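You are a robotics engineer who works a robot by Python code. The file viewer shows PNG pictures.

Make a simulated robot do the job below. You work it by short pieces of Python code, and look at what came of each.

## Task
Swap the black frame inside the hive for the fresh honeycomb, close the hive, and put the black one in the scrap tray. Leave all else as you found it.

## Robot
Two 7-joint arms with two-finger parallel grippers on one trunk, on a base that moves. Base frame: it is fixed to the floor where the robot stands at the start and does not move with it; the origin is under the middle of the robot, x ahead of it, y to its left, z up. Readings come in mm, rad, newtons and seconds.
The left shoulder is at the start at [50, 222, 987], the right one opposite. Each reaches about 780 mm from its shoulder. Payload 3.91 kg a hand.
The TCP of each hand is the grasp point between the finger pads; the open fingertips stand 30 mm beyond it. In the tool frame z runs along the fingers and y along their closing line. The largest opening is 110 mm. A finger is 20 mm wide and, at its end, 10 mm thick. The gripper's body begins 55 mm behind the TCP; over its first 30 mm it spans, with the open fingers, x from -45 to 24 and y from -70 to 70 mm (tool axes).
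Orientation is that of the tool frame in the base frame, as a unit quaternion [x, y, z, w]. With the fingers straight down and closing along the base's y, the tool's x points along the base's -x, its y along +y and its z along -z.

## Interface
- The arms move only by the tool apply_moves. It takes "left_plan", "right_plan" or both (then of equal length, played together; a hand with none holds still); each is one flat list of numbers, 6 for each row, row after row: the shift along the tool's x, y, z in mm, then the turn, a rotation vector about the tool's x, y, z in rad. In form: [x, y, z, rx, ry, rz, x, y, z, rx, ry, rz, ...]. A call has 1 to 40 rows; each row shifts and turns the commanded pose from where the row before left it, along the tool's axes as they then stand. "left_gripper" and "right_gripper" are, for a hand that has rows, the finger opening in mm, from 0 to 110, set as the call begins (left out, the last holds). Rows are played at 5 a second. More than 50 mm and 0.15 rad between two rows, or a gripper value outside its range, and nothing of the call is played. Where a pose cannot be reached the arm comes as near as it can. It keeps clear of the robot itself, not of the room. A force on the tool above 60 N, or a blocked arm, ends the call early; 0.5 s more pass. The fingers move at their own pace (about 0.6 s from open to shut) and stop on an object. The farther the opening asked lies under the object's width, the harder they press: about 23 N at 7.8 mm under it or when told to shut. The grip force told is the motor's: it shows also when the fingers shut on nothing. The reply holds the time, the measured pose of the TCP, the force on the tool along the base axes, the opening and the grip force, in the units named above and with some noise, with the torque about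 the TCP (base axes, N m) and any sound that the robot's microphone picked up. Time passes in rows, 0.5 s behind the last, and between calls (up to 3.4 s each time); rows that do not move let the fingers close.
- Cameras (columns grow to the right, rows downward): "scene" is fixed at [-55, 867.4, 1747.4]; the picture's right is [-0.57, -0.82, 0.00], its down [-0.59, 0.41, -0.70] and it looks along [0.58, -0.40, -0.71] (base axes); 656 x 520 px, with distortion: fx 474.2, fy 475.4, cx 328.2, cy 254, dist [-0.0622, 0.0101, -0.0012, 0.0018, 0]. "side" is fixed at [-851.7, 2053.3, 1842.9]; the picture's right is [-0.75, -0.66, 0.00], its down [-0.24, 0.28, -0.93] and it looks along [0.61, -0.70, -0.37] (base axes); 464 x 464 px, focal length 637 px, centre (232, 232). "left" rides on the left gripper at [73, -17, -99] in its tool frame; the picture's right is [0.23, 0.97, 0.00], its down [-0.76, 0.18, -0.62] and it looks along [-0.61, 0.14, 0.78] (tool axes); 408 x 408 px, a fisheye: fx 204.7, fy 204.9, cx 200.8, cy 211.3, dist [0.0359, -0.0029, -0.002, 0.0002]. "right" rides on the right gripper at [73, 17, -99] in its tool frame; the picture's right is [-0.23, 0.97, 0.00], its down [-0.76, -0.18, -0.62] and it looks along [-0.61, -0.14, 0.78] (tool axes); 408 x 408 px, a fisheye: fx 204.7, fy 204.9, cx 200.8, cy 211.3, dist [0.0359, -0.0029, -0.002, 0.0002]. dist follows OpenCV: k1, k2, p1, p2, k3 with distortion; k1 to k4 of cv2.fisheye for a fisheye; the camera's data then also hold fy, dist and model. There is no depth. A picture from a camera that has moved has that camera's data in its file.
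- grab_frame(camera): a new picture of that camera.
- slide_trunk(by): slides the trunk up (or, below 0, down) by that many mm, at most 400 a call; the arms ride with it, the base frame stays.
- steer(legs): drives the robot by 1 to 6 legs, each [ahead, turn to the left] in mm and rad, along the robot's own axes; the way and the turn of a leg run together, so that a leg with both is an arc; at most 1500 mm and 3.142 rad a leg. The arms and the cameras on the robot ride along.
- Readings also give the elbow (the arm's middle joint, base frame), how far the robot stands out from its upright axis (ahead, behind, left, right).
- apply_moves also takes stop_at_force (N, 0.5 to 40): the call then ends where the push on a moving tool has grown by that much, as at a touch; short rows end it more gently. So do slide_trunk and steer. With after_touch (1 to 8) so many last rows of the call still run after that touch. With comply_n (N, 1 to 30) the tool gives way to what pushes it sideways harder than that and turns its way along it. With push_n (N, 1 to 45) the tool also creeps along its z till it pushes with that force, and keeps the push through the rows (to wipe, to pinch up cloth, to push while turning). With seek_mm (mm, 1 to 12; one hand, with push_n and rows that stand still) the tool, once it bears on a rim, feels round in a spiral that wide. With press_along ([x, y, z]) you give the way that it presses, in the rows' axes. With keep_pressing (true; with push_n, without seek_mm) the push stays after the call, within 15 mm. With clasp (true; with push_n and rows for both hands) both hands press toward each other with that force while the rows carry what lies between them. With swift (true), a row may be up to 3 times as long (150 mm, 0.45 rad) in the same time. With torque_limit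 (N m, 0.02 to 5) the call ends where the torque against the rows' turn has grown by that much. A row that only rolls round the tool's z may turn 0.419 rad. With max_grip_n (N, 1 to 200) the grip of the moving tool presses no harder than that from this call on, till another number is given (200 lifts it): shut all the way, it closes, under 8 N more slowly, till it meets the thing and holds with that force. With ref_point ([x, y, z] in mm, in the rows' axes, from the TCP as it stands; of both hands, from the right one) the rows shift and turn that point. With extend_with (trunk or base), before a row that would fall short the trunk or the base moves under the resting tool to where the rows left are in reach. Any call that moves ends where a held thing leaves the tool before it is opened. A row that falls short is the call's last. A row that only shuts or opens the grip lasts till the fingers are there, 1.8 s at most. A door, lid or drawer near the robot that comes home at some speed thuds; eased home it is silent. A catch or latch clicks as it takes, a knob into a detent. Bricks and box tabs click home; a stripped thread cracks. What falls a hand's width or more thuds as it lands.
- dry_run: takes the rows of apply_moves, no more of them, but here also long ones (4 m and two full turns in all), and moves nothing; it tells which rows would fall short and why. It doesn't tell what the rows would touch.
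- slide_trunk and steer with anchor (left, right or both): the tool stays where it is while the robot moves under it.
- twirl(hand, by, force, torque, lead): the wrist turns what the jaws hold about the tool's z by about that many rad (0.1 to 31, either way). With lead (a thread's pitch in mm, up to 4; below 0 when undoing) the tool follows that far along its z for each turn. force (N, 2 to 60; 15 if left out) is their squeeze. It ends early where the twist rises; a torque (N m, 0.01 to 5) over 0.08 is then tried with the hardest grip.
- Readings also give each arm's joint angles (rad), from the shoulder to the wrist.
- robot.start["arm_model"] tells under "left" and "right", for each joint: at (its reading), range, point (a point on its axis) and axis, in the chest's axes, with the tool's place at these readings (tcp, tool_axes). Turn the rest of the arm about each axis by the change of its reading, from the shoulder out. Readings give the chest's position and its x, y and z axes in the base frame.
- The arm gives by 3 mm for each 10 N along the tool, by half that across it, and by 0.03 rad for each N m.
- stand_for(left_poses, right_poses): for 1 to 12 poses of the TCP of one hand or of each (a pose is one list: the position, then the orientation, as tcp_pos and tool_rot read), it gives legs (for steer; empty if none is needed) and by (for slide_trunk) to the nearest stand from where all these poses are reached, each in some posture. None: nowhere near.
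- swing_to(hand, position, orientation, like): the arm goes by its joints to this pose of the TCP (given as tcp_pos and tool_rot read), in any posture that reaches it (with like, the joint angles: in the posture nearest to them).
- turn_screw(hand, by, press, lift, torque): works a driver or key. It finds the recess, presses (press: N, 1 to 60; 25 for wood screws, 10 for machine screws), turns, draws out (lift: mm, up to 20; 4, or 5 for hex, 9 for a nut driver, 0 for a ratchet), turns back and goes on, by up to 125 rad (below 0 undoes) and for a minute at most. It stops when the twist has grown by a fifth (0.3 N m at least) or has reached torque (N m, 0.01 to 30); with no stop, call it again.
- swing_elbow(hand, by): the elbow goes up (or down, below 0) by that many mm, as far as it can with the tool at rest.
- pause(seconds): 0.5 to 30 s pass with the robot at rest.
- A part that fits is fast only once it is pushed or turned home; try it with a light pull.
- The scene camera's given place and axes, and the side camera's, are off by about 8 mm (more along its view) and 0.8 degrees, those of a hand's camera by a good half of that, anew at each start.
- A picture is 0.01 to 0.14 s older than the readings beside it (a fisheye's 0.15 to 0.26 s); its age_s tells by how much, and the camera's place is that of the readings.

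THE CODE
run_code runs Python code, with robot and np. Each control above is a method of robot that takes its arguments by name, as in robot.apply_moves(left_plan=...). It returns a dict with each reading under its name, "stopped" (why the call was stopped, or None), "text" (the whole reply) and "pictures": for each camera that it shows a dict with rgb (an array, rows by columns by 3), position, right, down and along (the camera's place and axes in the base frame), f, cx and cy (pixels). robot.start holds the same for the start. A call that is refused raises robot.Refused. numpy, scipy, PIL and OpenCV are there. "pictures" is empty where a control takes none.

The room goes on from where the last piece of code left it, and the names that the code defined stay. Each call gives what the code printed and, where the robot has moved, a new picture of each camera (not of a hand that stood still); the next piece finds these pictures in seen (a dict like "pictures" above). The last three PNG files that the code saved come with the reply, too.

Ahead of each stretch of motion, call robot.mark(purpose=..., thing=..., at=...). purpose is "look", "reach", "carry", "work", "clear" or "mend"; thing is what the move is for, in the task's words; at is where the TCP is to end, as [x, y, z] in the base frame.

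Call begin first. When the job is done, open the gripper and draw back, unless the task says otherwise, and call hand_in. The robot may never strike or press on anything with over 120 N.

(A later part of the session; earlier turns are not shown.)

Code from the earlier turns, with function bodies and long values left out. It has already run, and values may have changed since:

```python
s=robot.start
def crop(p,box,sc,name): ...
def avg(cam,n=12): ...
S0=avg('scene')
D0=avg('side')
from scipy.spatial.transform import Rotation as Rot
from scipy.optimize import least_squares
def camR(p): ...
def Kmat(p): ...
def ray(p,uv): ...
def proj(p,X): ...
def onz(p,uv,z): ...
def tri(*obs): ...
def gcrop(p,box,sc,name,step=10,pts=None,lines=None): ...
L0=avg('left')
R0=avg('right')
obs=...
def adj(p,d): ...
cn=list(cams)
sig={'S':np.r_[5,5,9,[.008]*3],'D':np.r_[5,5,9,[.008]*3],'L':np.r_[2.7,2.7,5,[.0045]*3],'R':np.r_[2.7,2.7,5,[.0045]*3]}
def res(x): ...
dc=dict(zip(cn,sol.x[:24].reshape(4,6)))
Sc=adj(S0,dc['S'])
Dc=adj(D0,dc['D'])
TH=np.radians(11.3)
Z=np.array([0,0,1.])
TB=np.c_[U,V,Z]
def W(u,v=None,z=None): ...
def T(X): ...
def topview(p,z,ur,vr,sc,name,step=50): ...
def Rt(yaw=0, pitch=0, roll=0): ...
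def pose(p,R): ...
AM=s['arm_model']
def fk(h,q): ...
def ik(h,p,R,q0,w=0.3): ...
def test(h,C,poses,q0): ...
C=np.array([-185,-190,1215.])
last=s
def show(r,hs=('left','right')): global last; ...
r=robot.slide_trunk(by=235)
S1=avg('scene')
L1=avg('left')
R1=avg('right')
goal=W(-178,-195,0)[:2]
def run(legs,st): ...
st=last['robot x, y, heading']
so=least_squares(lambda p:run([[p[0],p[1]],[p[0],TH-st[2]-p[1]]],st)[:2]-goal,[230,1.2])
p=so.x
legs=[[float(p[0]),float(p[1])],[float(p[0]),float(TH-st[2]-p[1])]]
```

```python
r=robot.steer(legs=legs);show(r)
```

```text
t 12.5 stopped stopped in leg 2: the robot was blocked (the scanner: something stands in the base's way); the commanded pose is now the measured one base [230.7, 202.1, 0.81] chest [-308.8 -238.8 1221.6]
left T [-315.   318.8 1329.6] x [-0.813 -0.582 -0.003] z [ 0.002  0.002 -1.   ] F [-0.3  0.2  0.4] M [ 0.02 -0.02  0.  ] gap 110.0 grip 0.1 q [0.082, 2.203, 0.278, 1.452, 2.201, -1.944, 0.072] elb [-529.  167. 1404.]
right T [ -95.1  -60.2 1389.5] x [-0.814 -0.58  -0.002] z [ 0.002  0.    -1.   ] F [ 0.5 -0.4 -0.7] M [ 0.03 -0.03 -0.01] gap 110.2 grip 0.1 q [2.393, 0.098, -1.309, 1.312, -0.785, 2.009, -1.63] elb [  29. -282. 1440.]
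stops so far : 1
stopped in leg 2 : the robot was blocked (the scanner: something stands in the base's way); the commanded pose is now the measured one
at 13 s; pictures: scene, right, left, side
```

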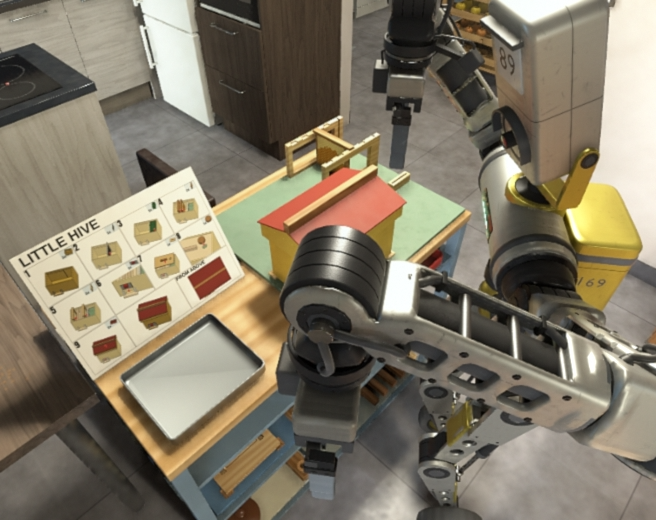

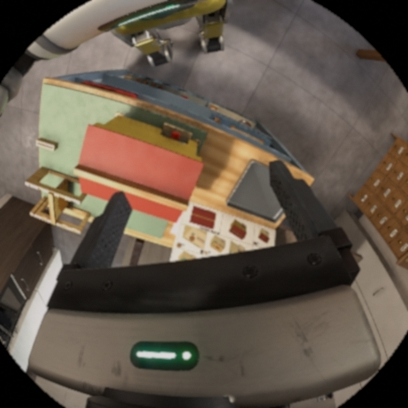

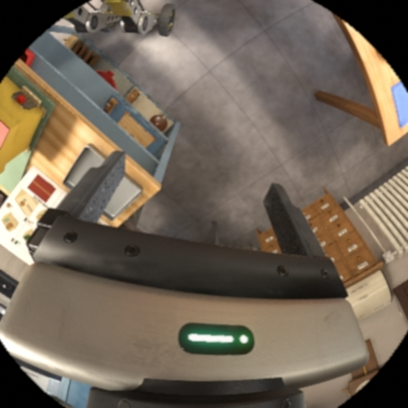

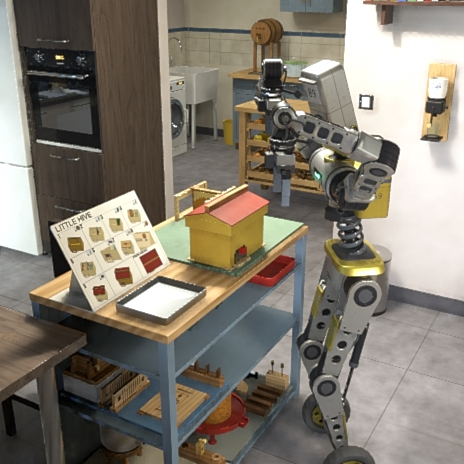

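```python
S2=avg('scene');L2=avg('left');R2=avg('right')
def chest():
    return np.array(last['chest position']),np.array(last['chest axes']).T
print(last['chest axes'])
def test(h,poses,q0,dz=0):
    q=np.array(q0);C,CR=chest();C=C+[0,0,dz]
    for nm,p,R in poses:
        q,e=ik(h,CR.T@(W(p)-C),CR.T@R,q);pts=fk(h,q)[2]@CR.T+C
        print(nm,q.round(2),round(e,1),'elb',T(pts[3]).round(),'d',np.linalg.norm(pts[5]-pts[1]).round())
    print('shoulder',T(pts[1]).round());return q
for yaw in (90,-90):
    print(yaw)
    test('right',[('pre',[50,-120,1300],Rt((yaw+35)/2)),('roof',[121,-149,1110],Rt(yaw)),('up',[121,-149,1190],Rt(yaw)),('Bup',[335,-160,1190],Rt(yaw)),('B',[335,-160,968],Rt(yaw)),('crown',[121,-149,1060],Rt(yaw)),('Aup',[100,-440,1100],Rt(yaw)),('A',[100,-440,968],Rt(yaw)),('A',[100,-440,895],Rt(yaw)),('fresh',[403,-445,1005],Rt()),('freshup',[403,-445,1140],Rt()),('in up',[121,-110,1170],Rt()),('in',[121,-110,1040],Rt())],last['right_joint angles'])
test('left',[('up',[121,-110,1170],Rt()),('in',[121,-110,1040],Rt()),('hold',[60,200,1100],Rt()),('lay0',[110,350,990],Rt(0,0,-40)),('lay',[110,290,920],Rt(0,0,-60))],[1.8,0.2,-1.7,1,-1.3,1.5,0])
gcrop(R2,(10,60,330,280),4.2,'a.png')
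topview(R2,865,(-100,600),(-680,520),1.1,'b.png')
```

```text
[[0.685, 0.7285, 0.0], [-0.7285, 0.685, 0.0], [0.0, 0.0, 1.0]]
90
pre [ 2.1   0.53 -1.33  1.66 -1.02  2.   -2.31] 0.0 elb [ 123. -368. 1361.] d 426.0
roof [ 1.75  0.82 -1.52  1.94 -1.39  1.7  -2.96] 0.0 elb [ 154. -433. 1260.] d 364.0
up [ 1.89  0.77 -1.44  1.83 -1.25  1.85 -2.97] 0.0 elb [ 148. -424. 1295.] d 389.0
Bup [ 1.9   0.78 -1.61  1.48 -1.57  1.7  -2.99] 114.3 elb [ 148. -427. 1294.] d 460.0
B [ 1.97  0.61 -2.5   1.55 -1.57  0.84 -2.99] 85.6 elb [ 148. -384. 1304.] d 447.0
crown [ 2.    0.78 -1.99  1.97 -1.34  1.36 -2.99] 0.0 elb [ 144. -431. 1307.] d 356.0
Aup [ 2.28  1.69 -1.89  2.5  -1.35  2.   -2.99] 78.8 elb [  27. -638. 1206.] d 222.0
A [-0.41  2.56 -0.71  2.44 -1.98  0.11 -2.99] 14.6 elb [  53. -469. 1436.] d 240.0
A [-0.61  2.29 -0.54  2.28 -2.07  0.26 -2.96] 0.0 elb [  94. -508. 1366.] d 280.0
fresh [-1.07  2.2   0.31  0.89 -0.76  1.18 -2.93] 0.0 elb [ 134. -488. 1291.] d 545.0
freshup [-0.81  2.26  0.27  0.79 -0.79  1.48 -2.95] 0.0 elb [ 117. -485. 1341.] d 555.0
in up [-0.85  2.56  1.08  1.75 -1.    1.44 -1.55] 0.0 elb [ 110. -397. 1385.] d 407.0
in [-1.08  2.56  0.97  1.86 -1.24  1.18 -1.44] 0.0 elb [ 137. -379. 1333.] d 383.0
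shoulder [-139. -391. 1222.]
-90
pre [ 2.34  0.55 -1.65  1.66 -0.87  1.82 -0.87] 0.0 elb [  96. -392. 1405.] d 426.0
roof [ 2.14  0.77 -2.01  1.94 -1.2   1.42  0.1 ] 0.0 elb [ 132. -435. 1337.] d 364.0
up [ 2.26  0.74 -1.92  1.83 -1.06  1.59  0.05] 0.0 elb [ 118. -437. 1365.] d 389.0
Bup [ 2.03  0.54 -1.99  0.84 -1.17  1.71 -0.71] 0.0 elb [ 136. -364. 1332.] d 551.0
B [ 1.68  0.62 -2.06  1.02 -1.26  1.26 -0.63] 0.0 elb [ 158. -373. 1240.] d 531.0
crown [ 2.03  0.77 -2.03  1.97 -1.32  1.33  0.14] 0.0 elb [ 142. -430. 1314.] d 356.0
Aup [ 2.08  1.94 -1.66  2.38 -1.41  1.96 -0.47] 0.0 elb [ -37. -667. 1177.] d 254.0
A [ 1.9   2.02 -2.09  2.39 -1.83  1.53 -0.54] 0.0 elb [ -65. -676. 1175.] d 252.0
A [ 1.86  1.93 -2.36  2.28 -2.    1.26 -0.49] 0.0 elb [ -44. -671. 1182.] d 280.0
fresh [ 1.72  1.14 -1.95  0.89 -1.37  1.42 -2.8 ] 0.0 elb [ 128. -523. 1235.] d 545.0
freshup [ 2.01  1.08 -1.93  0.79 -1.44  1.73 -2.83] 0.0 elb [ 126. -513. 1282.] d 555.0
in up [ 2.15  0.64 -1.86  1.75 -1.11  1.56 -1.48] 0.0 elb [ 128. -399. 1353.] d 407.0
in [ 1.93  0.65 -2.    1.86 -1.34  1.3  -1.4 ] 0.0 elb [ 148. -388. 1302.] d 383.0
shoulder [-139. -391. 1222.]
up [ 1.88 -0.29 -1.49  0.92 -1.33  1.74 -2.51] 0.0 elb [-120.   40. 1307.] d 542.0
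in [ 1.65 -0.25 -1.65  1.07 -1.46  1.52 -2.45] 0.0 elb [-113.   59. 1242.] d 524.0
hold [ 1.65  0.41 -1.46  1.16 -1.57  1.72 -2.99] 4.3 elb [-227.  215. 1245.] d 512.0
lay0 [ 1.67  0.06 -2.45  0.69 -1.57  1.1  -2.99] 8.9 elb [-158.  149. 1236.] d 565.0
lay [ 1.45 -0.13 -2.56  0.64 -1.92  1.23 -2.61] 0.0 elb [-132.   98. 1170.] d 569.0
shoulder [-397.  -29. 1222.]
at 13 s; pictures: a.png, b.png
```

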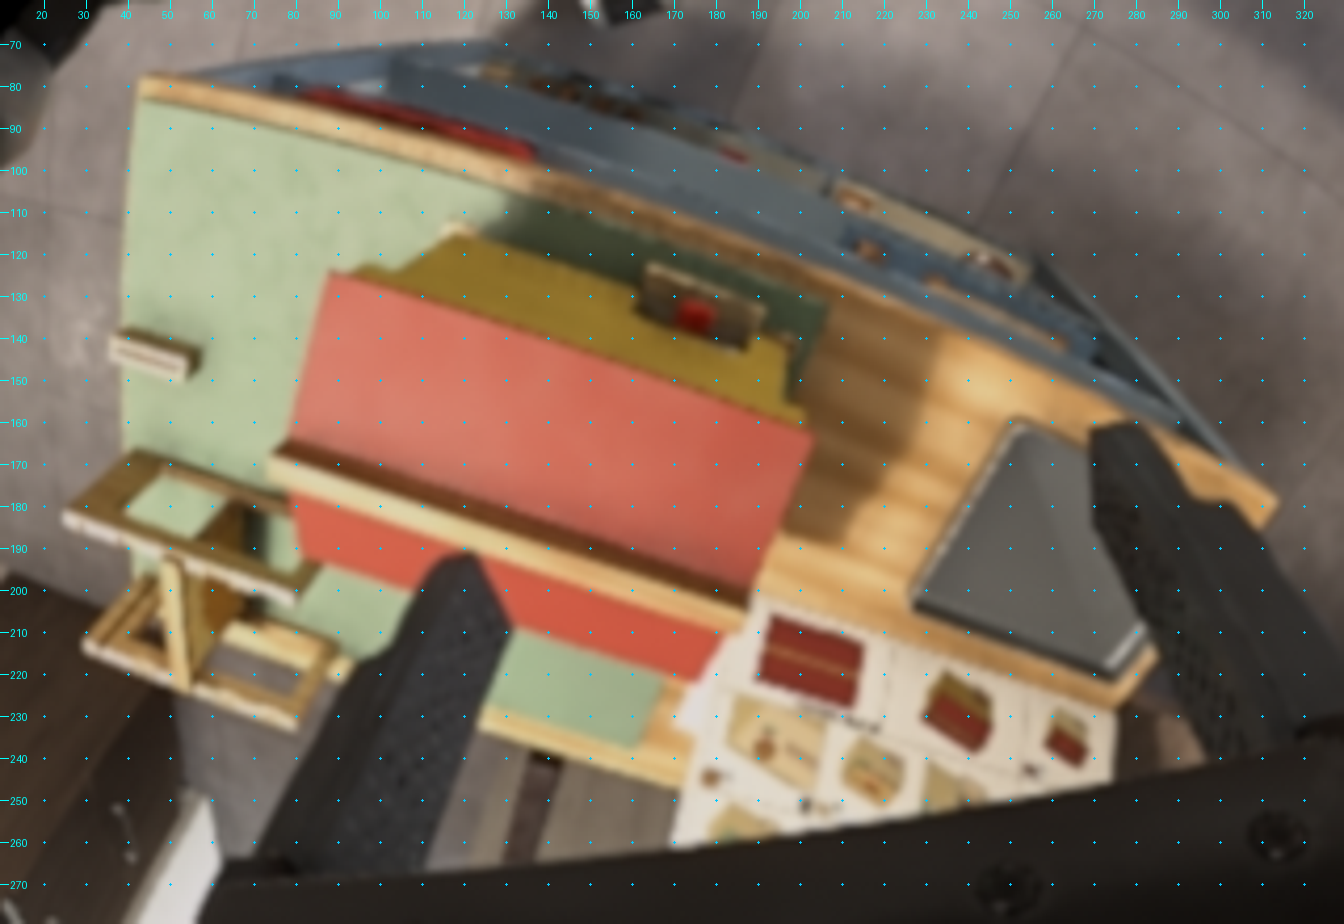

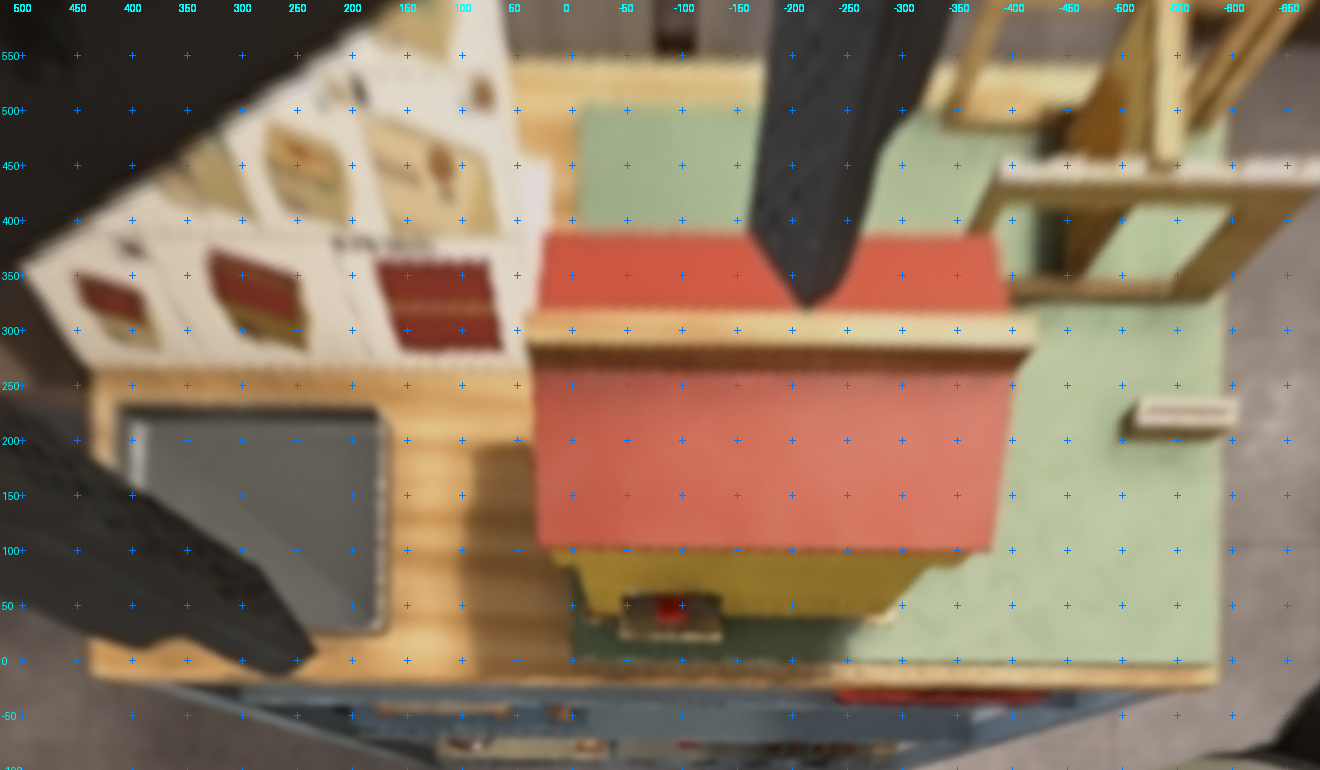

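```python
from scipy.spatial.transform import Slerp
from scipy.ndimage import gaussian_filter1d
def meas(h): return np.array(last[h+'_tcp_pos'],float),Rot.from_quat(last[h+'_tool_rot']).as_matrix()
cmd={h:meas(h) for h in ('left','right')}
def path(start,wps,v=40,w=0.13,blend=25,n=None,ease=2.0):
    # wps: (table position, R or None); corners are rounded, speed is eased at both ends
    Ps=[start[0]];Rs=[start[1]]
    for p,R in wps: Ps.append(W(p));Rs.append(Rs[-1] if R is None else R)
    Ps=np.array(Ps);tt=[0]
    for i in range(1,len(Ps)):
        tt.append(tt[-1]+max(np.linalg.norm(Ps[i]-Ps[i-1])/v,Rot.from_matrix(Rs[i-1].T@Rs[i]).magnitude()/w,1e-3))
    tt=np.array(tt);N=600;ts=np.linspace(0,tt[-1],N)
    P=np.array([np.interp(ts,tt,Ps[:,k]) for k in range(3)]).T
    Q=Slerp(tt,Rot.from_matrix(np.array(Rs)))(ts).as_quat()
    for i in range(1,N):
        if Q[i]@Q[i-1]<0:Q[i]*=-1
    if len(wps)>1 and blend>0:
        sg=min(blend/v/2/tt[-1]*N,N/6)
        def sm(A):
            E=np.r_[2*A[0]-A[:0:-1],A,2*A[-1]-A[-2::-1]];return gaussian_filter1d(E,sg,axis=0)[N-1:2*N-1]
        P=sm(P);Q=sm(Q)
    if n is None: n=int(np.ceil(tt[-1]+ease))
    k=np.arange(n)+.5;sp=np.minimum(1,np.minimum(k,n-k)/max(ease,1e-6));cs=np.cumsum(sp)/sp.sum()*(N-1)
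    f=lambda A:np.array([np.interp(cs,np.arange(N),A[:,j]) for j in range(A.shape[1])]).T
    return list(zip(f(P),Rot.from_quat(f(Q)).as_matrix()))
def rows(start,ps):
    out=[];p,R=start
    for p2,R2 in ps:
        out+=list(R.T@(p2-p))+list(Rot.from_matrix(R.T@R2).as_rotvec());p,R=p2,R2
    return [float(x) for x in out]
def play(plans,grip={},**kw):
    a={h+'_plan':rows(cmd[h],ps) for h,ps in plans.items()}
    a.update({h+'_gripper':g for h,g in grip.items() if g is not None})
    r=robot.apply_moves(**a,**kw);show(r,list(plans))
    for h,ps in plans.items():
        cmd[h]=meas(h) if (r['stopped'] or 'comply_n' in kw or 'push_n' in kw) else ps[-1]
    return r
def go(h,wps,g=None,v=40,w=0.13,blend=25,hold=0,ease=2.0,**kw):
    ps=path(cmd[h],wps,v,w,blend,ease=ease);ps+=[ps[-1]]*hold
    return play({h:ps},{h:g},**kw)
def grip(h,g,n=1,**kw): return play({h:[cmd[h]]*n},{h:g},**kw)
def dry(h,wps):
    ps=[];R=cmd[h][1]
    for p,R2 in wps:
        R=R if R2 is None else R2;ps.append((W(p),R))
    print(robot.dry_run(**{h+'_plan':rows(cmd[h],ps)})['text'])
def mark(pur,th,p): robot.mark(purpose=pur,thing=th,at=[float(x) for x in W(p)])
dry('right',[([123,-149,1190],Rt(-90)),([123,-149,1110],None),([123,-149,1200],None),([345,-165,1200],None),([345,-165,968],None),([345,-165,1130],None),([123,-149,1130],None),([123,-149,1060],None),([123,-149,1100],None),([110,-435,1100],None),([110,-435,895],None),([110,-435,1100],None),([403,-445,1140],Rt()),([403,-445,1005],Rt())])
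dry('left',[([121,-110,1170],Rt()),([121,-110,1040],Rt())])
dry('left',[([121,-180,1170],Rt())])
```

```text
every row is in reach
left hand would fall short: row 1, 2 (row 1: joint 2 at its end (1 is at the shoulder); short by 268.0 mm and 0.279 rad; another posture of the arm reaches the last pose; with extend_with the robot looks for a place from which the rows are in reach)
left hand would fall short: row 1 (row 1: joint 2 at its end (1 is at the shoulder); short by 315.0 mm and 0.279 rad; no clear posture reaches the last pose from here; it does with the tool turned by [-0.262, -0.052, 0.0] rad about the base axes; with extend_with the robot looks for a place from which the rows are in reach)
at 13 s; pictures: scene, side
```

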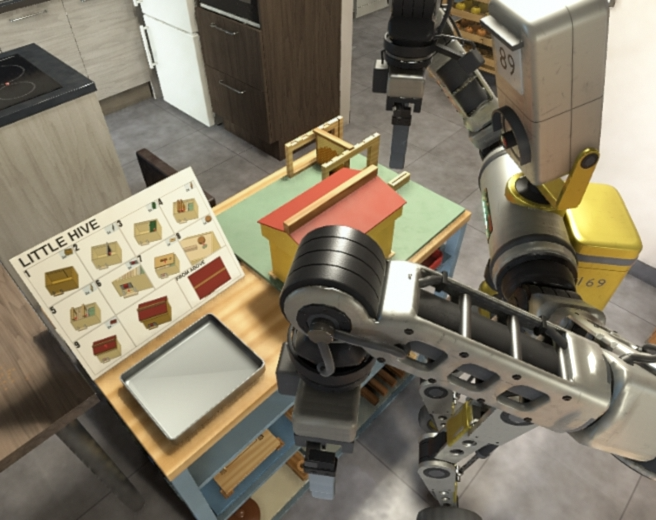

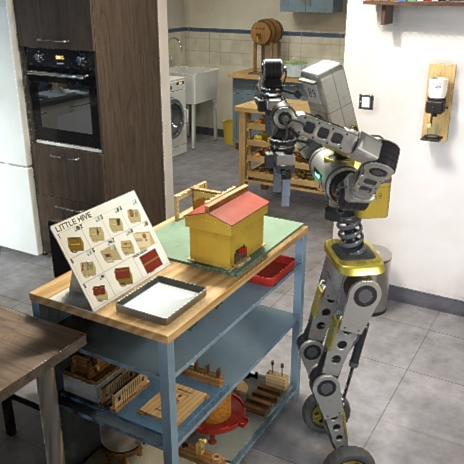

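```python
for pit in (0,-15):
    test('left',[('up',[121,-180,1170],Rt(0,pit)),('in',[121,-180,1040],Rt(0,pit))],[1.8,0.2,-1.7,1,-1.3,1.5,0])
    dry('left',[([121,-180,1170],Rt(0,pit))]);dry('left',[([121,-180,1040],Rt(0,pit))])
```

```text
up [ 1.97 -0.39 -1.57  0.94 -1.19  1.62 -2.42] 12.9 elb [-119.    7. 1324.] d 541.0
in [ 1.6  -0.39 -1.57  1.02 -1.55  1.55 -2.35] 7.6 elb [-103.   19. 1228.] d 530.0
shoulder [-397.  -29. 1222.]
left hand would fall short: row 1 (row 1: joint 2 at its end (1 is at the shoulder); short by 315.0 mm and 0.279 rad; no clear posture reaches the last pose from here; it does with the tool turned by [-0.262, -0.052, 0.0] rad about the base axes; with extend_with the robot looks for a place from which the rows are in reach)
left hand would fall short: row 1 (row 1: joint 2 at its end (1 is at the shoulder); short by 321.0 mm and 0.279 rad; no clear posture reaches the last pose from here; it does with the base 100.0 mm ahead and 0.0 to the left; it does with the tool turned by [-0.262, -0.052, 0.0] rad about the base axes; with extend_with the robot looks for a place from which the rows are in reach)
up [ 1.94 -0.31 -1.51  1.17 -1.43  1.49 -2.25] 0.0 elb [-123.   31. 1322.] d 510.0
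in [ 1.72 -0.31 -1.72  1.29 -1.6   1.28 -2.14] 0.0 elb [-110.   41. 1261.] d 492.0
shoulder [-397.  -29. 1222.]
left hand would fall short: row 1 (row 1: joint 2 at its end (1 is at the shoulder); short by 294.0 mm and 0.297 rad; another posture of the arm reaches the last pose; with extend_with the robot looks for a place from which the rows are in reach)
left hand would fall short: row 1 (row 1: joint 2 at its end (1 is at the shoulder); short by 300.0 mm and 0.279 rad; another posture of the arm reaches the last pose; with extend_with the robot looks for a place from which the rows are in reach)
at 13 s; pictures: scene, side
```

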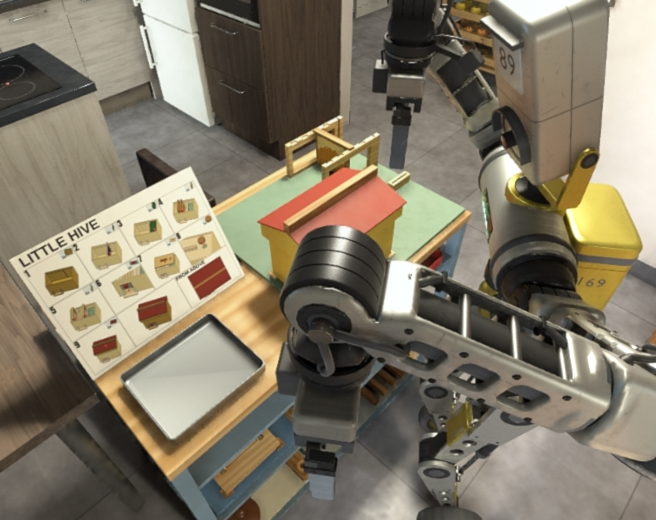

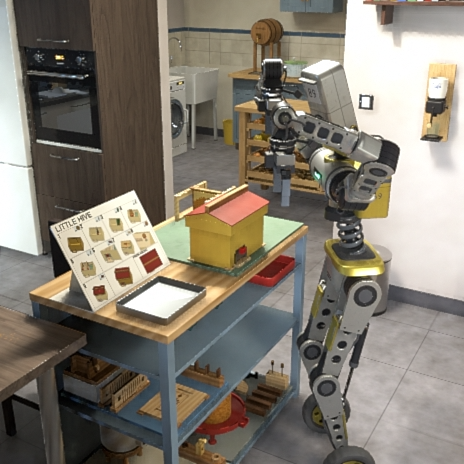

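```python
mark('reach','hive roof',[123,-149,1110])
r=go('right',[([123,-149,1175],Rt(-90))],g=44)
R3=avg('right',8)
gcrop(R3,(0,0,408,300),3.2,'a.png',step=20,lines=[(W(115.6,-3.6,1102),W(116,-295,1102)),(W(130.5,-3.6,1102),W(130.5,-295,1102)),(W(21,-3,1051),W(21,-295,1051)),(W(221,-3,1051),W(221,-295,1051))])
```

```text
t 16.8 stopped None base [230.7, 202.1, 0.81] chest [-308.8 -238.8 1221.7]
right T [ 123.7 -148.3 1173.1] x [0.003 1.    0.002] z [-0.007  0.002 -1.   ] F [ 0.7 -0.   0.6] M [ 0.01 -0.    0.02] gap 43.9 grip 0.0 q [2.337, 0.717, -2.065, 1.848, -1.019, 1.484, 0.016] elb [ 112. -435. 1379.]
right joints allow a turn about the tool's z of : [3.142, -3.142]
stops so far : 1
at 17 s; pictures: scene, right, side, a.png
```

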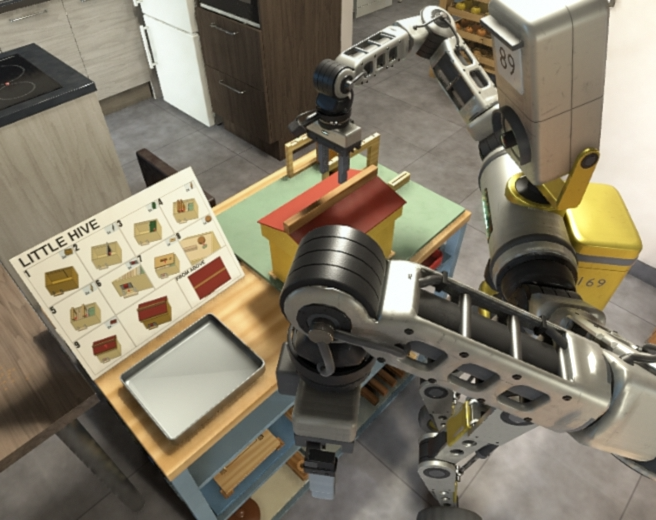

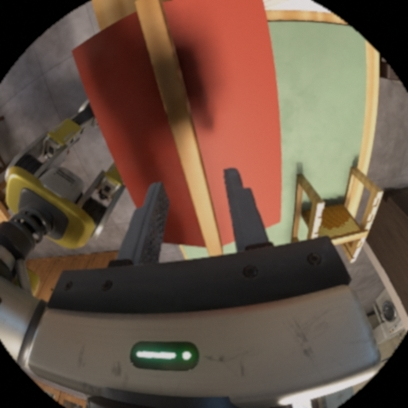

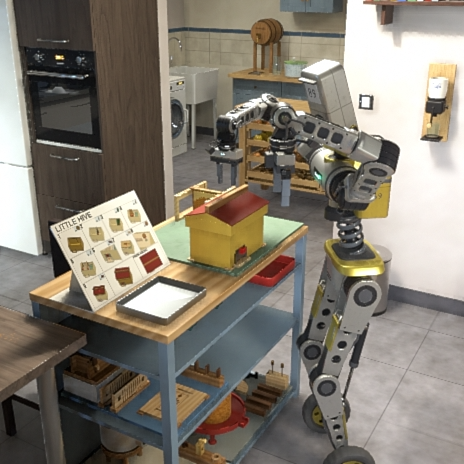

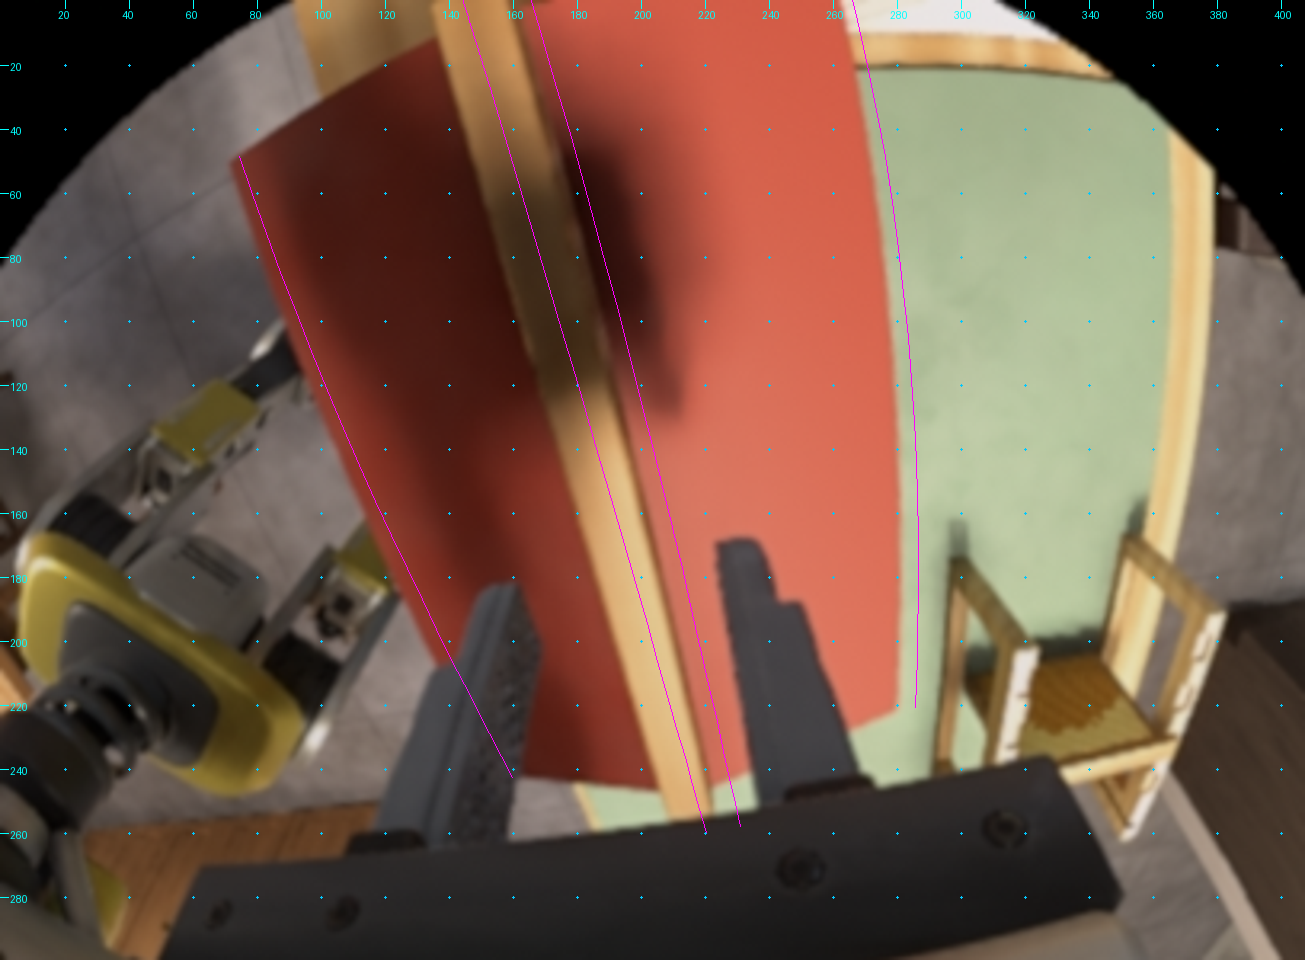

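```python
S3=avg('scene',8);D3=avg('side',8)
gcrop(R3,(120,150,400,275),5,'a.png')
gcrop(L1,(30,130,350,260),4.4,'b.png')
gcrop(S3,(280,110,420,230),8,'c.png')
```

```text
at 17 s; pictures: a.png, b.png, c.png
```

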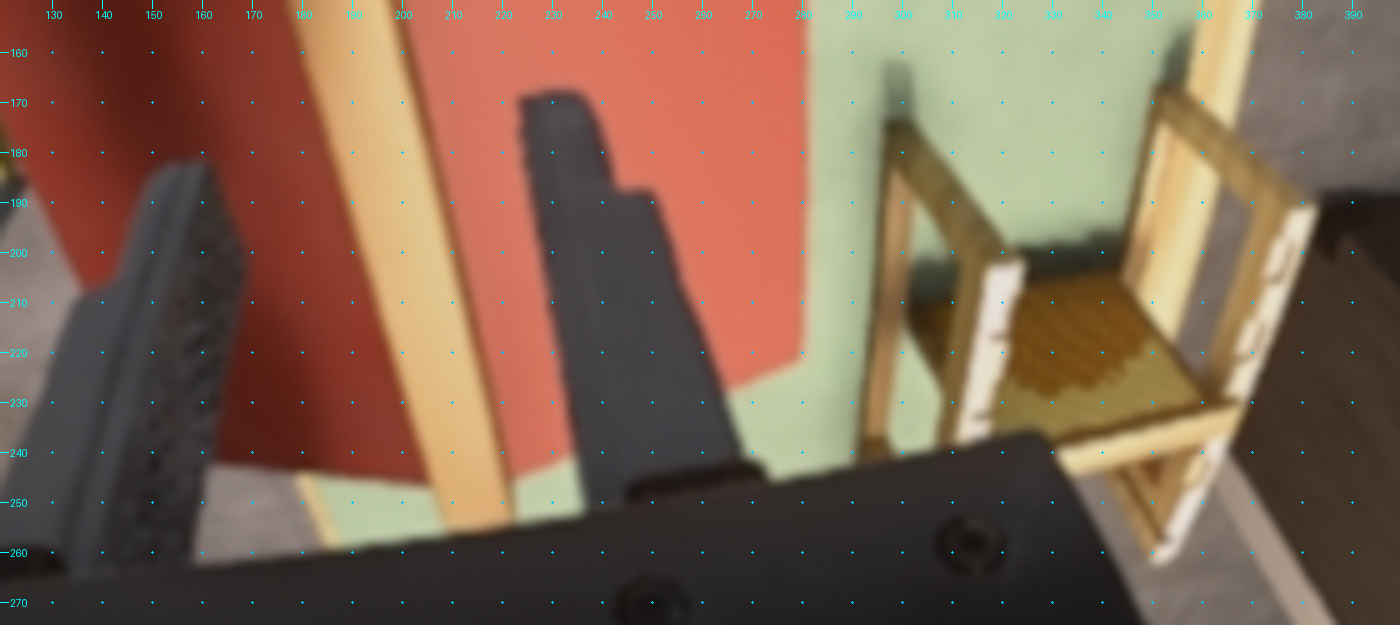

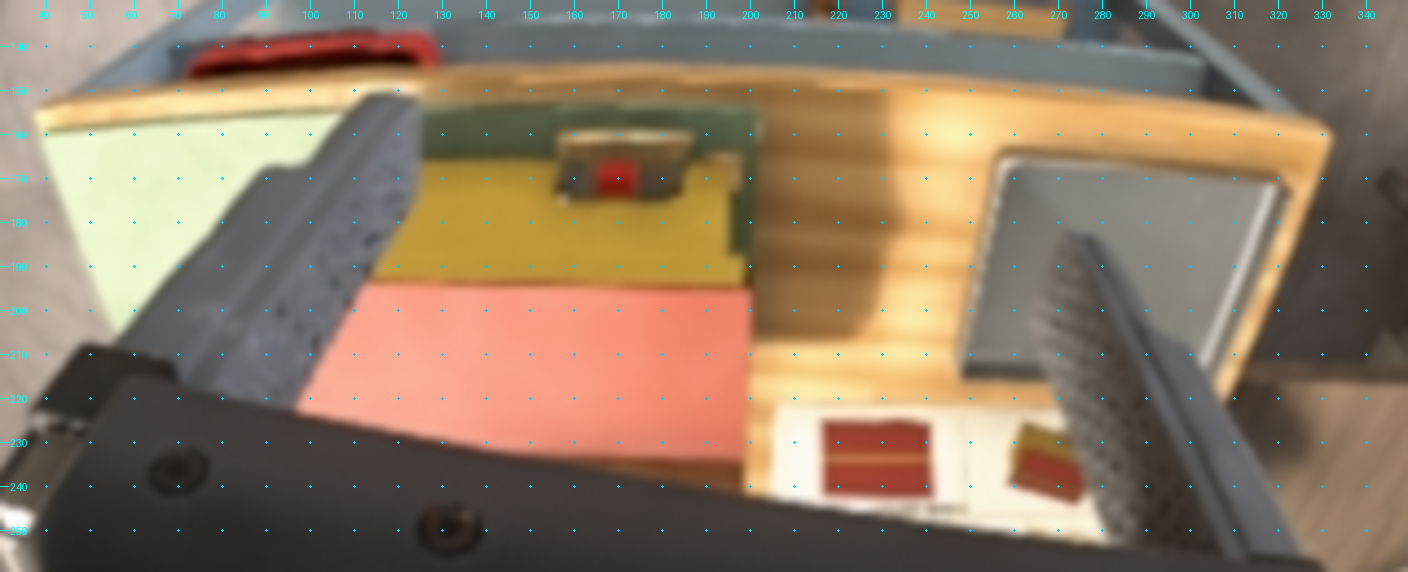

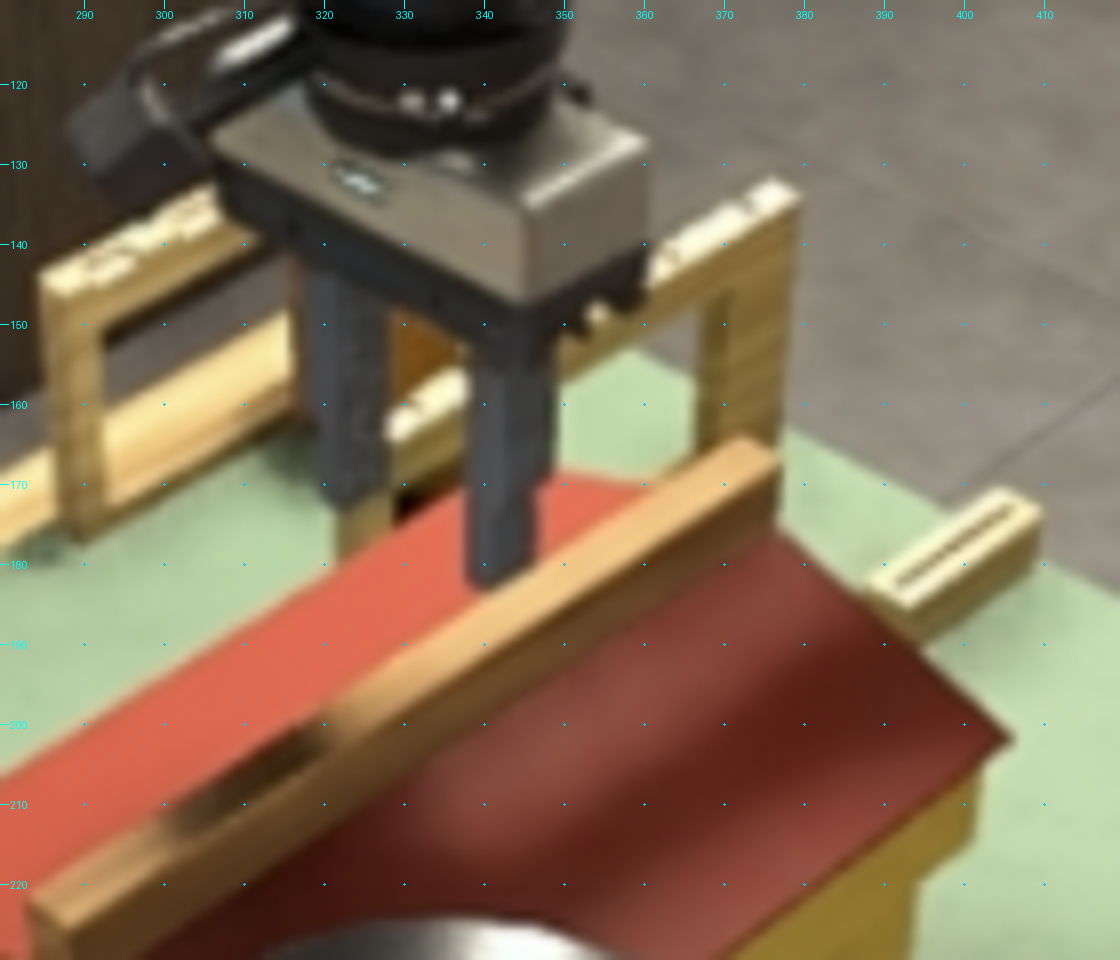

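```python
views={'S':(S0,'S'),'D':(D0,'D'),'L':(L0,'L'),'R':(R0,'R'),'L1':(L1,'L'),'R1':(R1,'R'),'R2':(R2,'R'),'R3':(R3,'R')}
def add(k,**kw): obs.setdefault(k,{}).update(kw)
add('matFL',L1=(202,155.5),R1=(345,140.7),R2=(206.7,132))
add('matFR',L1=(39,159.5),R1=(194.3,191.3),R2=(43.7,83))
add('tabFL',L1=(332.5,161),R2=(314,179))
add('tabFR',L1=(36.7,155),R1=(189,187),R2=(42.3,77.7))
add('knob',L1=(169.5,170.5),R1=(332.3,159),R2=(175,134.7))
add('landL',L1=(186.5,161),R1=(337.3,148.7),R2=(191.5,133))
add('landR',L1=(156.5,160.5),R1=(315,154.7),R2=(163.7,122.7))
add('roofFL',L1=(200.5,195.5),R1=(375.3,170),R2=(203.5,163),R3=(71,49.5))
add('roofFR',S=(406.3,201.7),R2=(88,123.5))
add('roofBL',R2=(175.3,222))
add('roofBR',S=(343.3,166.3),R2=(80.5,190.3),R3=(280,221))
add('ridgeRF',R2=(74.3,166.7));add('ridgeRB',R2=(73,172.7))
add('rackBL',R3=(379.5,191.7),R2=(79.5,231.7));add('rackFL',R3=(320.5,202.7),R2=(79.5,202.5));add('rackBR',R3=(351.7,261),R2=(30,213));add('rackFR',R2=(25.5,182.5))
add('cardBR',L1=(205.7,221.7))
add('freshB',R2=(52.7,222),R3=(367,232.5));add('freshF',R2=(50,191.7))
add('fr1',S=(341.5,181));add('fr2',S=(323.7,171))
names=list(obs)
X0=np.array([tri(*[(adj(views[c][0],dc[views[c][1]]),uv) for c,uv in obs[k].items()])[0] if len(obs[k])>1 else W(123,-149,1143) for k in names])
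p3,Rr3=meas('right')
vn=[k for k in views if k not in 'SD']
def unpack(x):
    d=dict(zip(cn,x[:24].reshape(4,6)));e=dict(zip(vn,x[24:24+6*len(vn)].reshape(-1,6)));X=dict(zip(names,x[24+6*len(vn):].reshape(-1,3)))
    cc={k:adj(p,d[c]+e.get(k,0)) for k,(p,c) in views.items()};return d,e,X,cc
def res(x):
    d,e,X,cc=unpack(x);r=[]
    for c in cc:
        ks=[k for k in names if c in obs[k]]
        r+=list(((proj(cc[c],[X[k] for k in ks])-[obs[k][c] for k in ks])/0.6).ravel())
    for c in cn: r+=list(d[c]/sig[c])
    for c in vn: r+=list(e[c]/np.r_[.6,.6,.6,.0015,.0015,.0015])
    r+=list((X['fingL']-[318.8,516.6,1065.3])/2.5)+list((X['fingR']-[318.8,396.6,1065.3])/2.5)
    r+=list((X['fr1']-(p3+Rr3@[0,-27,30]))/1.5)+list((X['fr2']-(p3+Rr3@[0,27,30]))/1.5)
    for a,b in [('matFL','matFR'),('tabFL','tabFR'),('roofFL','roofBL'),('roofFL','roofFR'),('roofFL','roofBR'),('ridgeLF','ridgeRF'),('ridgeLB','ridgeRB'),('ridgeLF','ridgeLB'),('cardTL','cardTR'),('cardBL','cardBR'),('rackBL','rackBR'),('rackBL','rackFR'),('rackBL','rackFL'),('freshB','freshF'),('skirtFL','skirtBL'),('bodyFL','bodyBL'),('landL','landR')]:
        r.append((X[a][2]-X[b][2])/0.5)
    r+=list(((X['roofFL']+X['roofFR']+X['roofBL']+X['roofBR'])-(X['ridgeLF']+X['ridgeLB']+X['ridgeRF']+X['ridgeRB']))[:2]/4/0.3)
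    for a,b,uvs in [('ridgeLF','ridgeRF',[(179.7,160),(207,251),(141,30)]),('ridgeLB','ridgeRB',[(201,160),(221,251),(165.5,30)])]:
        n=np.cross(X[a]-cc['R3']['position'],X[b]-cc['R3']['position']);n/=np.linalg.norm(n)
        r+=list(ray(cc['R3'],uvs)@n*205/0.6)
    return np.array(r)
sol=least_squares(res,np.r_[np.array([dc[c] for c in cn]).ravel(),np.zeros(6*len(vn)),X0.ravel()],loss='soft_l1',x_scale='jac',max_nfev=40)
dc,e,XX,cc=unpack(sol.x);print(dc,e,sol.cost)
for k in names: print(k,T(XX[k]).round(1))
print('finger inner corners',proj(cc['R3'],[p3+Rr3@[10,-22,30],p3+Rr3@[-10,-22,30],p3+Rr3@[10,22,30]]))
for uv in [(288.7,233.3)]:
    d=ray(cc['S'],uv);A=XX['ridgeLF'];t=np.linalg.lstsq(np.c_[d,-Z],A-cc['S']['position'],rcond=None)[0];print('ridge height',t[1])
d=ray(cc['S'],(376.3,175.3));print(np.linalg.lstsq(np.c_[d,-Z],XX['ridgeRF']-cc['S']['position'],rcond=None)[0][1])
```

```text
{'S': array([-3.3634, -4.6574, -1.004 ,  0.0083,  0.0053,  0.0066]), 'D': array([-2.8415, -3.3262, 18.1985, -0.001 ,  0.0008,  0.0002]), 'L': array([ 0.3359,  4.9176,  2.7604, -0.0029, -0.0001, -0.0036]), 'R': array([ 3.8155, -1.8343, -0.9948,  0.0003,  0.0041, -0.0098])} {'L': array([-0.0308,  0.046 ,  0.0072, -0.0001, -0.0002, -0.    ]), 'R': array([-0.1532, -0.1523,  0.092 ,  0.0004, -0.0008, -0.0003]), 'L1': array([ 0.0473,  0.0715,  0.0277, -0.0002,  0.0002, -0.0003]), 'R1': array([ 0.0418,  0.0994,  0.121 , -0.0008,  0.    , -0.0005]), 'R2': array([ 0.145 , -0.0847, -0.0162,  0.0002,  0.0001,  0.0011]), 'R3': array([ 0.0752,  0.0587, -0.2211,  0.0001,  0.0011, -0.0006])} 44.04696273254627
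matFL [ -3.2   1.8 868.4]
matFR [  -4.4 -577.3  868.4]
tabFL [-17.8 443.7 857.1]
tabFR [ -19.4 -591.7  857. ]
knob [ 19.9 -86.7 925.8]
landL [ 13.  -42.  882.2]
landR [  12.7 -131.6  882.2]
roofFL [  18.9   -1.9 1050.1]
roofBL [ 218.5   -3.2 1050.1]
ridgeLF [ 110.4   -1.9 1102.5]
ridgeLB [ 127.9   -4.1 1102.3]
ridgeRF [ 109.1 -288.7 1102.6]
ridgeRB [ 126.6 -291.8 1102.3]
cardTL [ 413.2  446.4 1122.2]
cardTR [ 411.7   27.2 1122.2]
cardBR [262.   28.2 862.4]
cardBL [262.4 446.  862.4]
rackBL [ 474.3 -324.1  989.9]
rackBR [ 471.4 -558.6  989.9]
rackFR [ 321.1 -556.7  989.9]
rackFL [ 321.3 -323.2  989.9]
freshB [ 473.3 -443.3  992.7]
freshF [ 321.2 -442.   992.7]
skirtFL [  25.8   -8.3 1008.1]
skirtBL [ 212.7   -6.9 1008.1]
bodyFL [ 30.5 -12.8 880.8]
bodyBL [203.4 -17.7 880.8]
fingL [-161.    51.  1063.9]
fingR [-184.1  -66.5 1063.6]
roofFR [  17.7 -289.7 1050. ]
roofBR [ 218.7 -292.  1050.1]
fr1 [  96.6 -148.4 1143.6]
fr2 [ 150.3 -148.8 1143.1]
finger inner corners [[160.8466 176.9917]
 [169.0996 198.9074]
 [220.7841 164.6367]]
ridge height -21.019554325360915
-23.25006516239176
at 17 s; pictures: none, as the robot has not moved
```

```python
def cal(p,c): return adj(p,dc[c])
Sc=cal(S0,'S');Dc=cal(D0,'D')
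r=go('right',[([118,-147.3,1150],Rt(-90,0,0)),([118,-147.3,1116],None)],v=20)
r=grip('right',0,2)
r_roofgrip=r;cmd_roof=cmd['right']
R4=avg('right',6)
gcrop(R4,(80,100,320,290),5,'a.png')
```

```text
t 18.1 stopped None base [230.7, 202.1, 0.81] chest [-308.8 -238.7 1221.1]
right T [ 117.9 -147.7 1114.6] x [0.    1.    0.003] z [-0.003  0.003 -1.   ] F [-0.4 -1.  -0.6] M [0.02 0.03 0.  ] gap 43.9 grip 0.1 q [2.257, 0.716, -2.133, 1.937, -1.115, 1.34, 0.073] elb [ 122. -429. 1360.]
right joints allow a turn about the tool's z of : [3.142, -3.142]
stops so far : 1
t 19.1 stopped None base [230.7, 202.1, 0.81] chest [-308.8 -238.8 1221.1]
right T [ 117.9 -147.8 1114.2] x [0.    1.    0.003] z [-0.003  0.003 -1.   ] F [ 0.3 -0.5 -0.9] M [ 0.   -0.04 -0.02] gap 17.9 grip 23.5 q [2.257, 0.716, -2.133, 1.937, -1.117, 1.339, 0.073] elb [ 122. -429. 1360.]
left_mean force : [-0.17, -0.04, 0.18]
right_mean force : [0.17, 0.18, -0.08]
right joints allow a turn about the tool's z of : [3.142, -3.142]
stops so far : 1
at 19 s; pictures: scene, right, side, a.png
```

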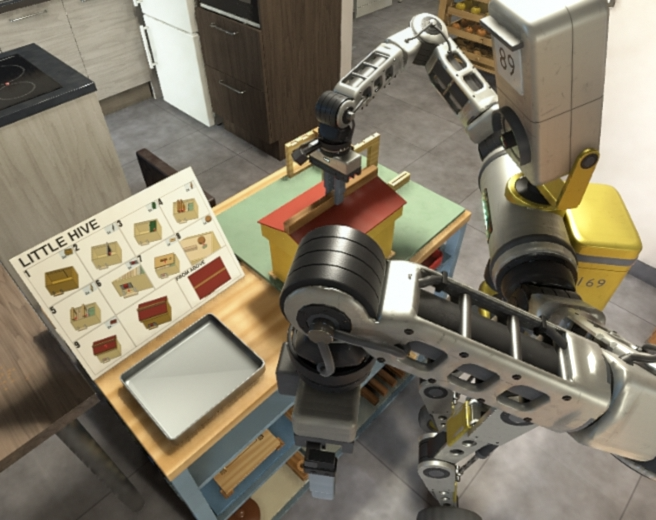

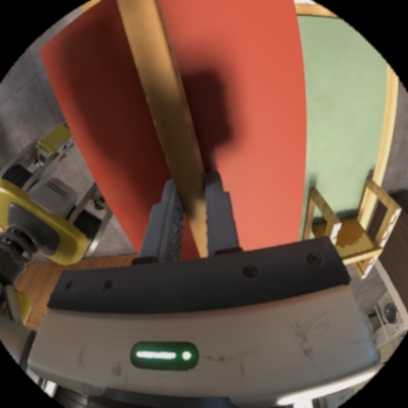

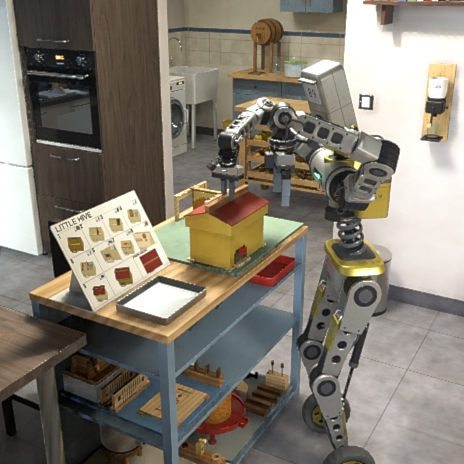

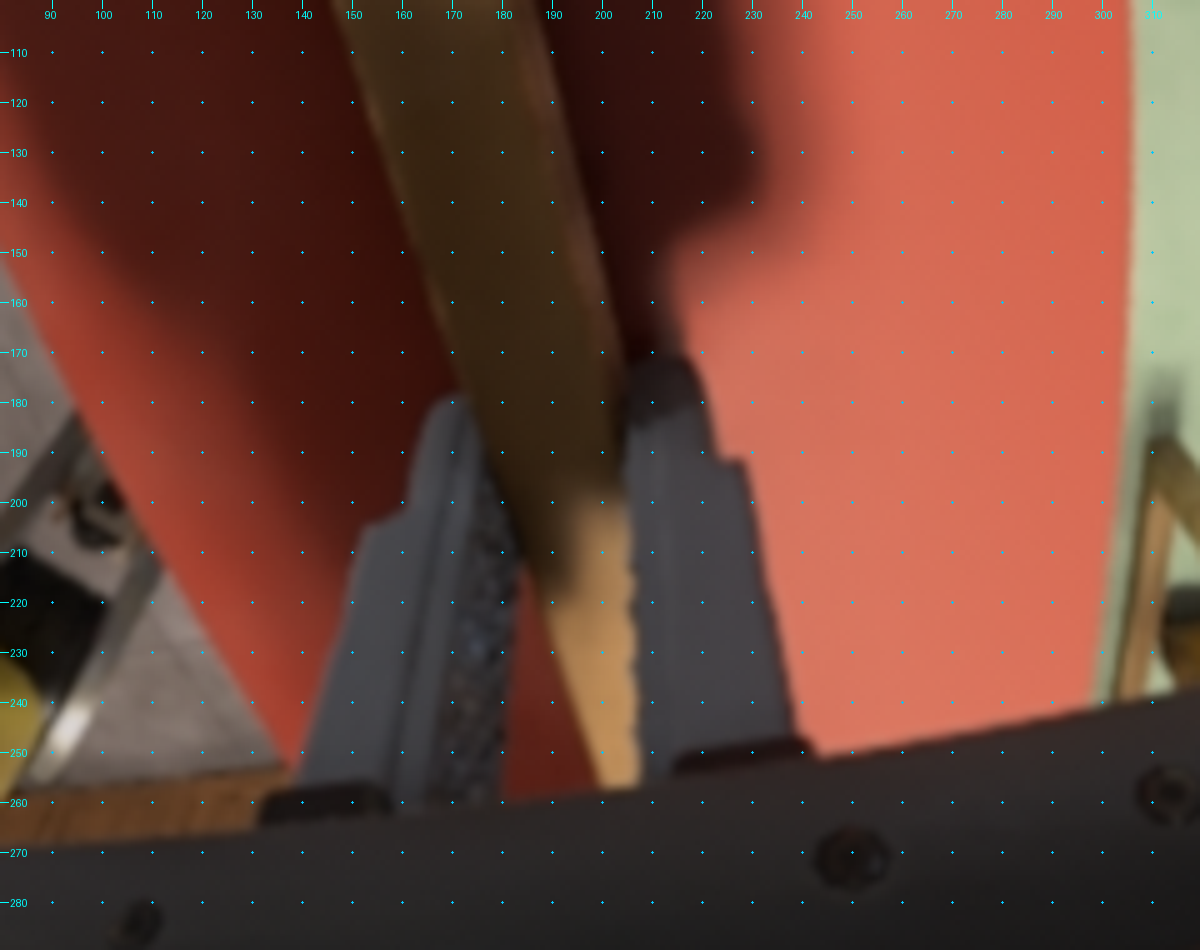

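```python
mark('carry','hive roof',[345,-150,975])
r=go('right',[([118,-147.3,1201],None)],v=13,ease=3)
D5=avg('side',6);S5=avg('scene',6);R5=avg('right',6)
gcrop(D5,(165,150,315,290),7,'a.png')
gcrop(S5,(240,130,430,290),6,'b.png')
```

```text
t 21.5 stopped None base [230.7, 202.1, 0.81] chest [-308.3 -238.9 1220.3]
right T [ 117.9 -147.7 1201.1] x [0.    1.    0.002] z [-0.004  0.002 -1.   ] F [ 0.4  0.6 -5.2] M [0.01 0.02 0.  ] gap 17.9 grip 22.4 q [2.381, 0.698, -2.04, 1.812, -0.967, 1.536, 0.007] elb [ 104. -438. 1388.]
right joints allow a turn about the tool's z of : [3.142, -3.142]
stops so far : 1
at 22 s; pictures: scene, right, side, a.png, b.png
```

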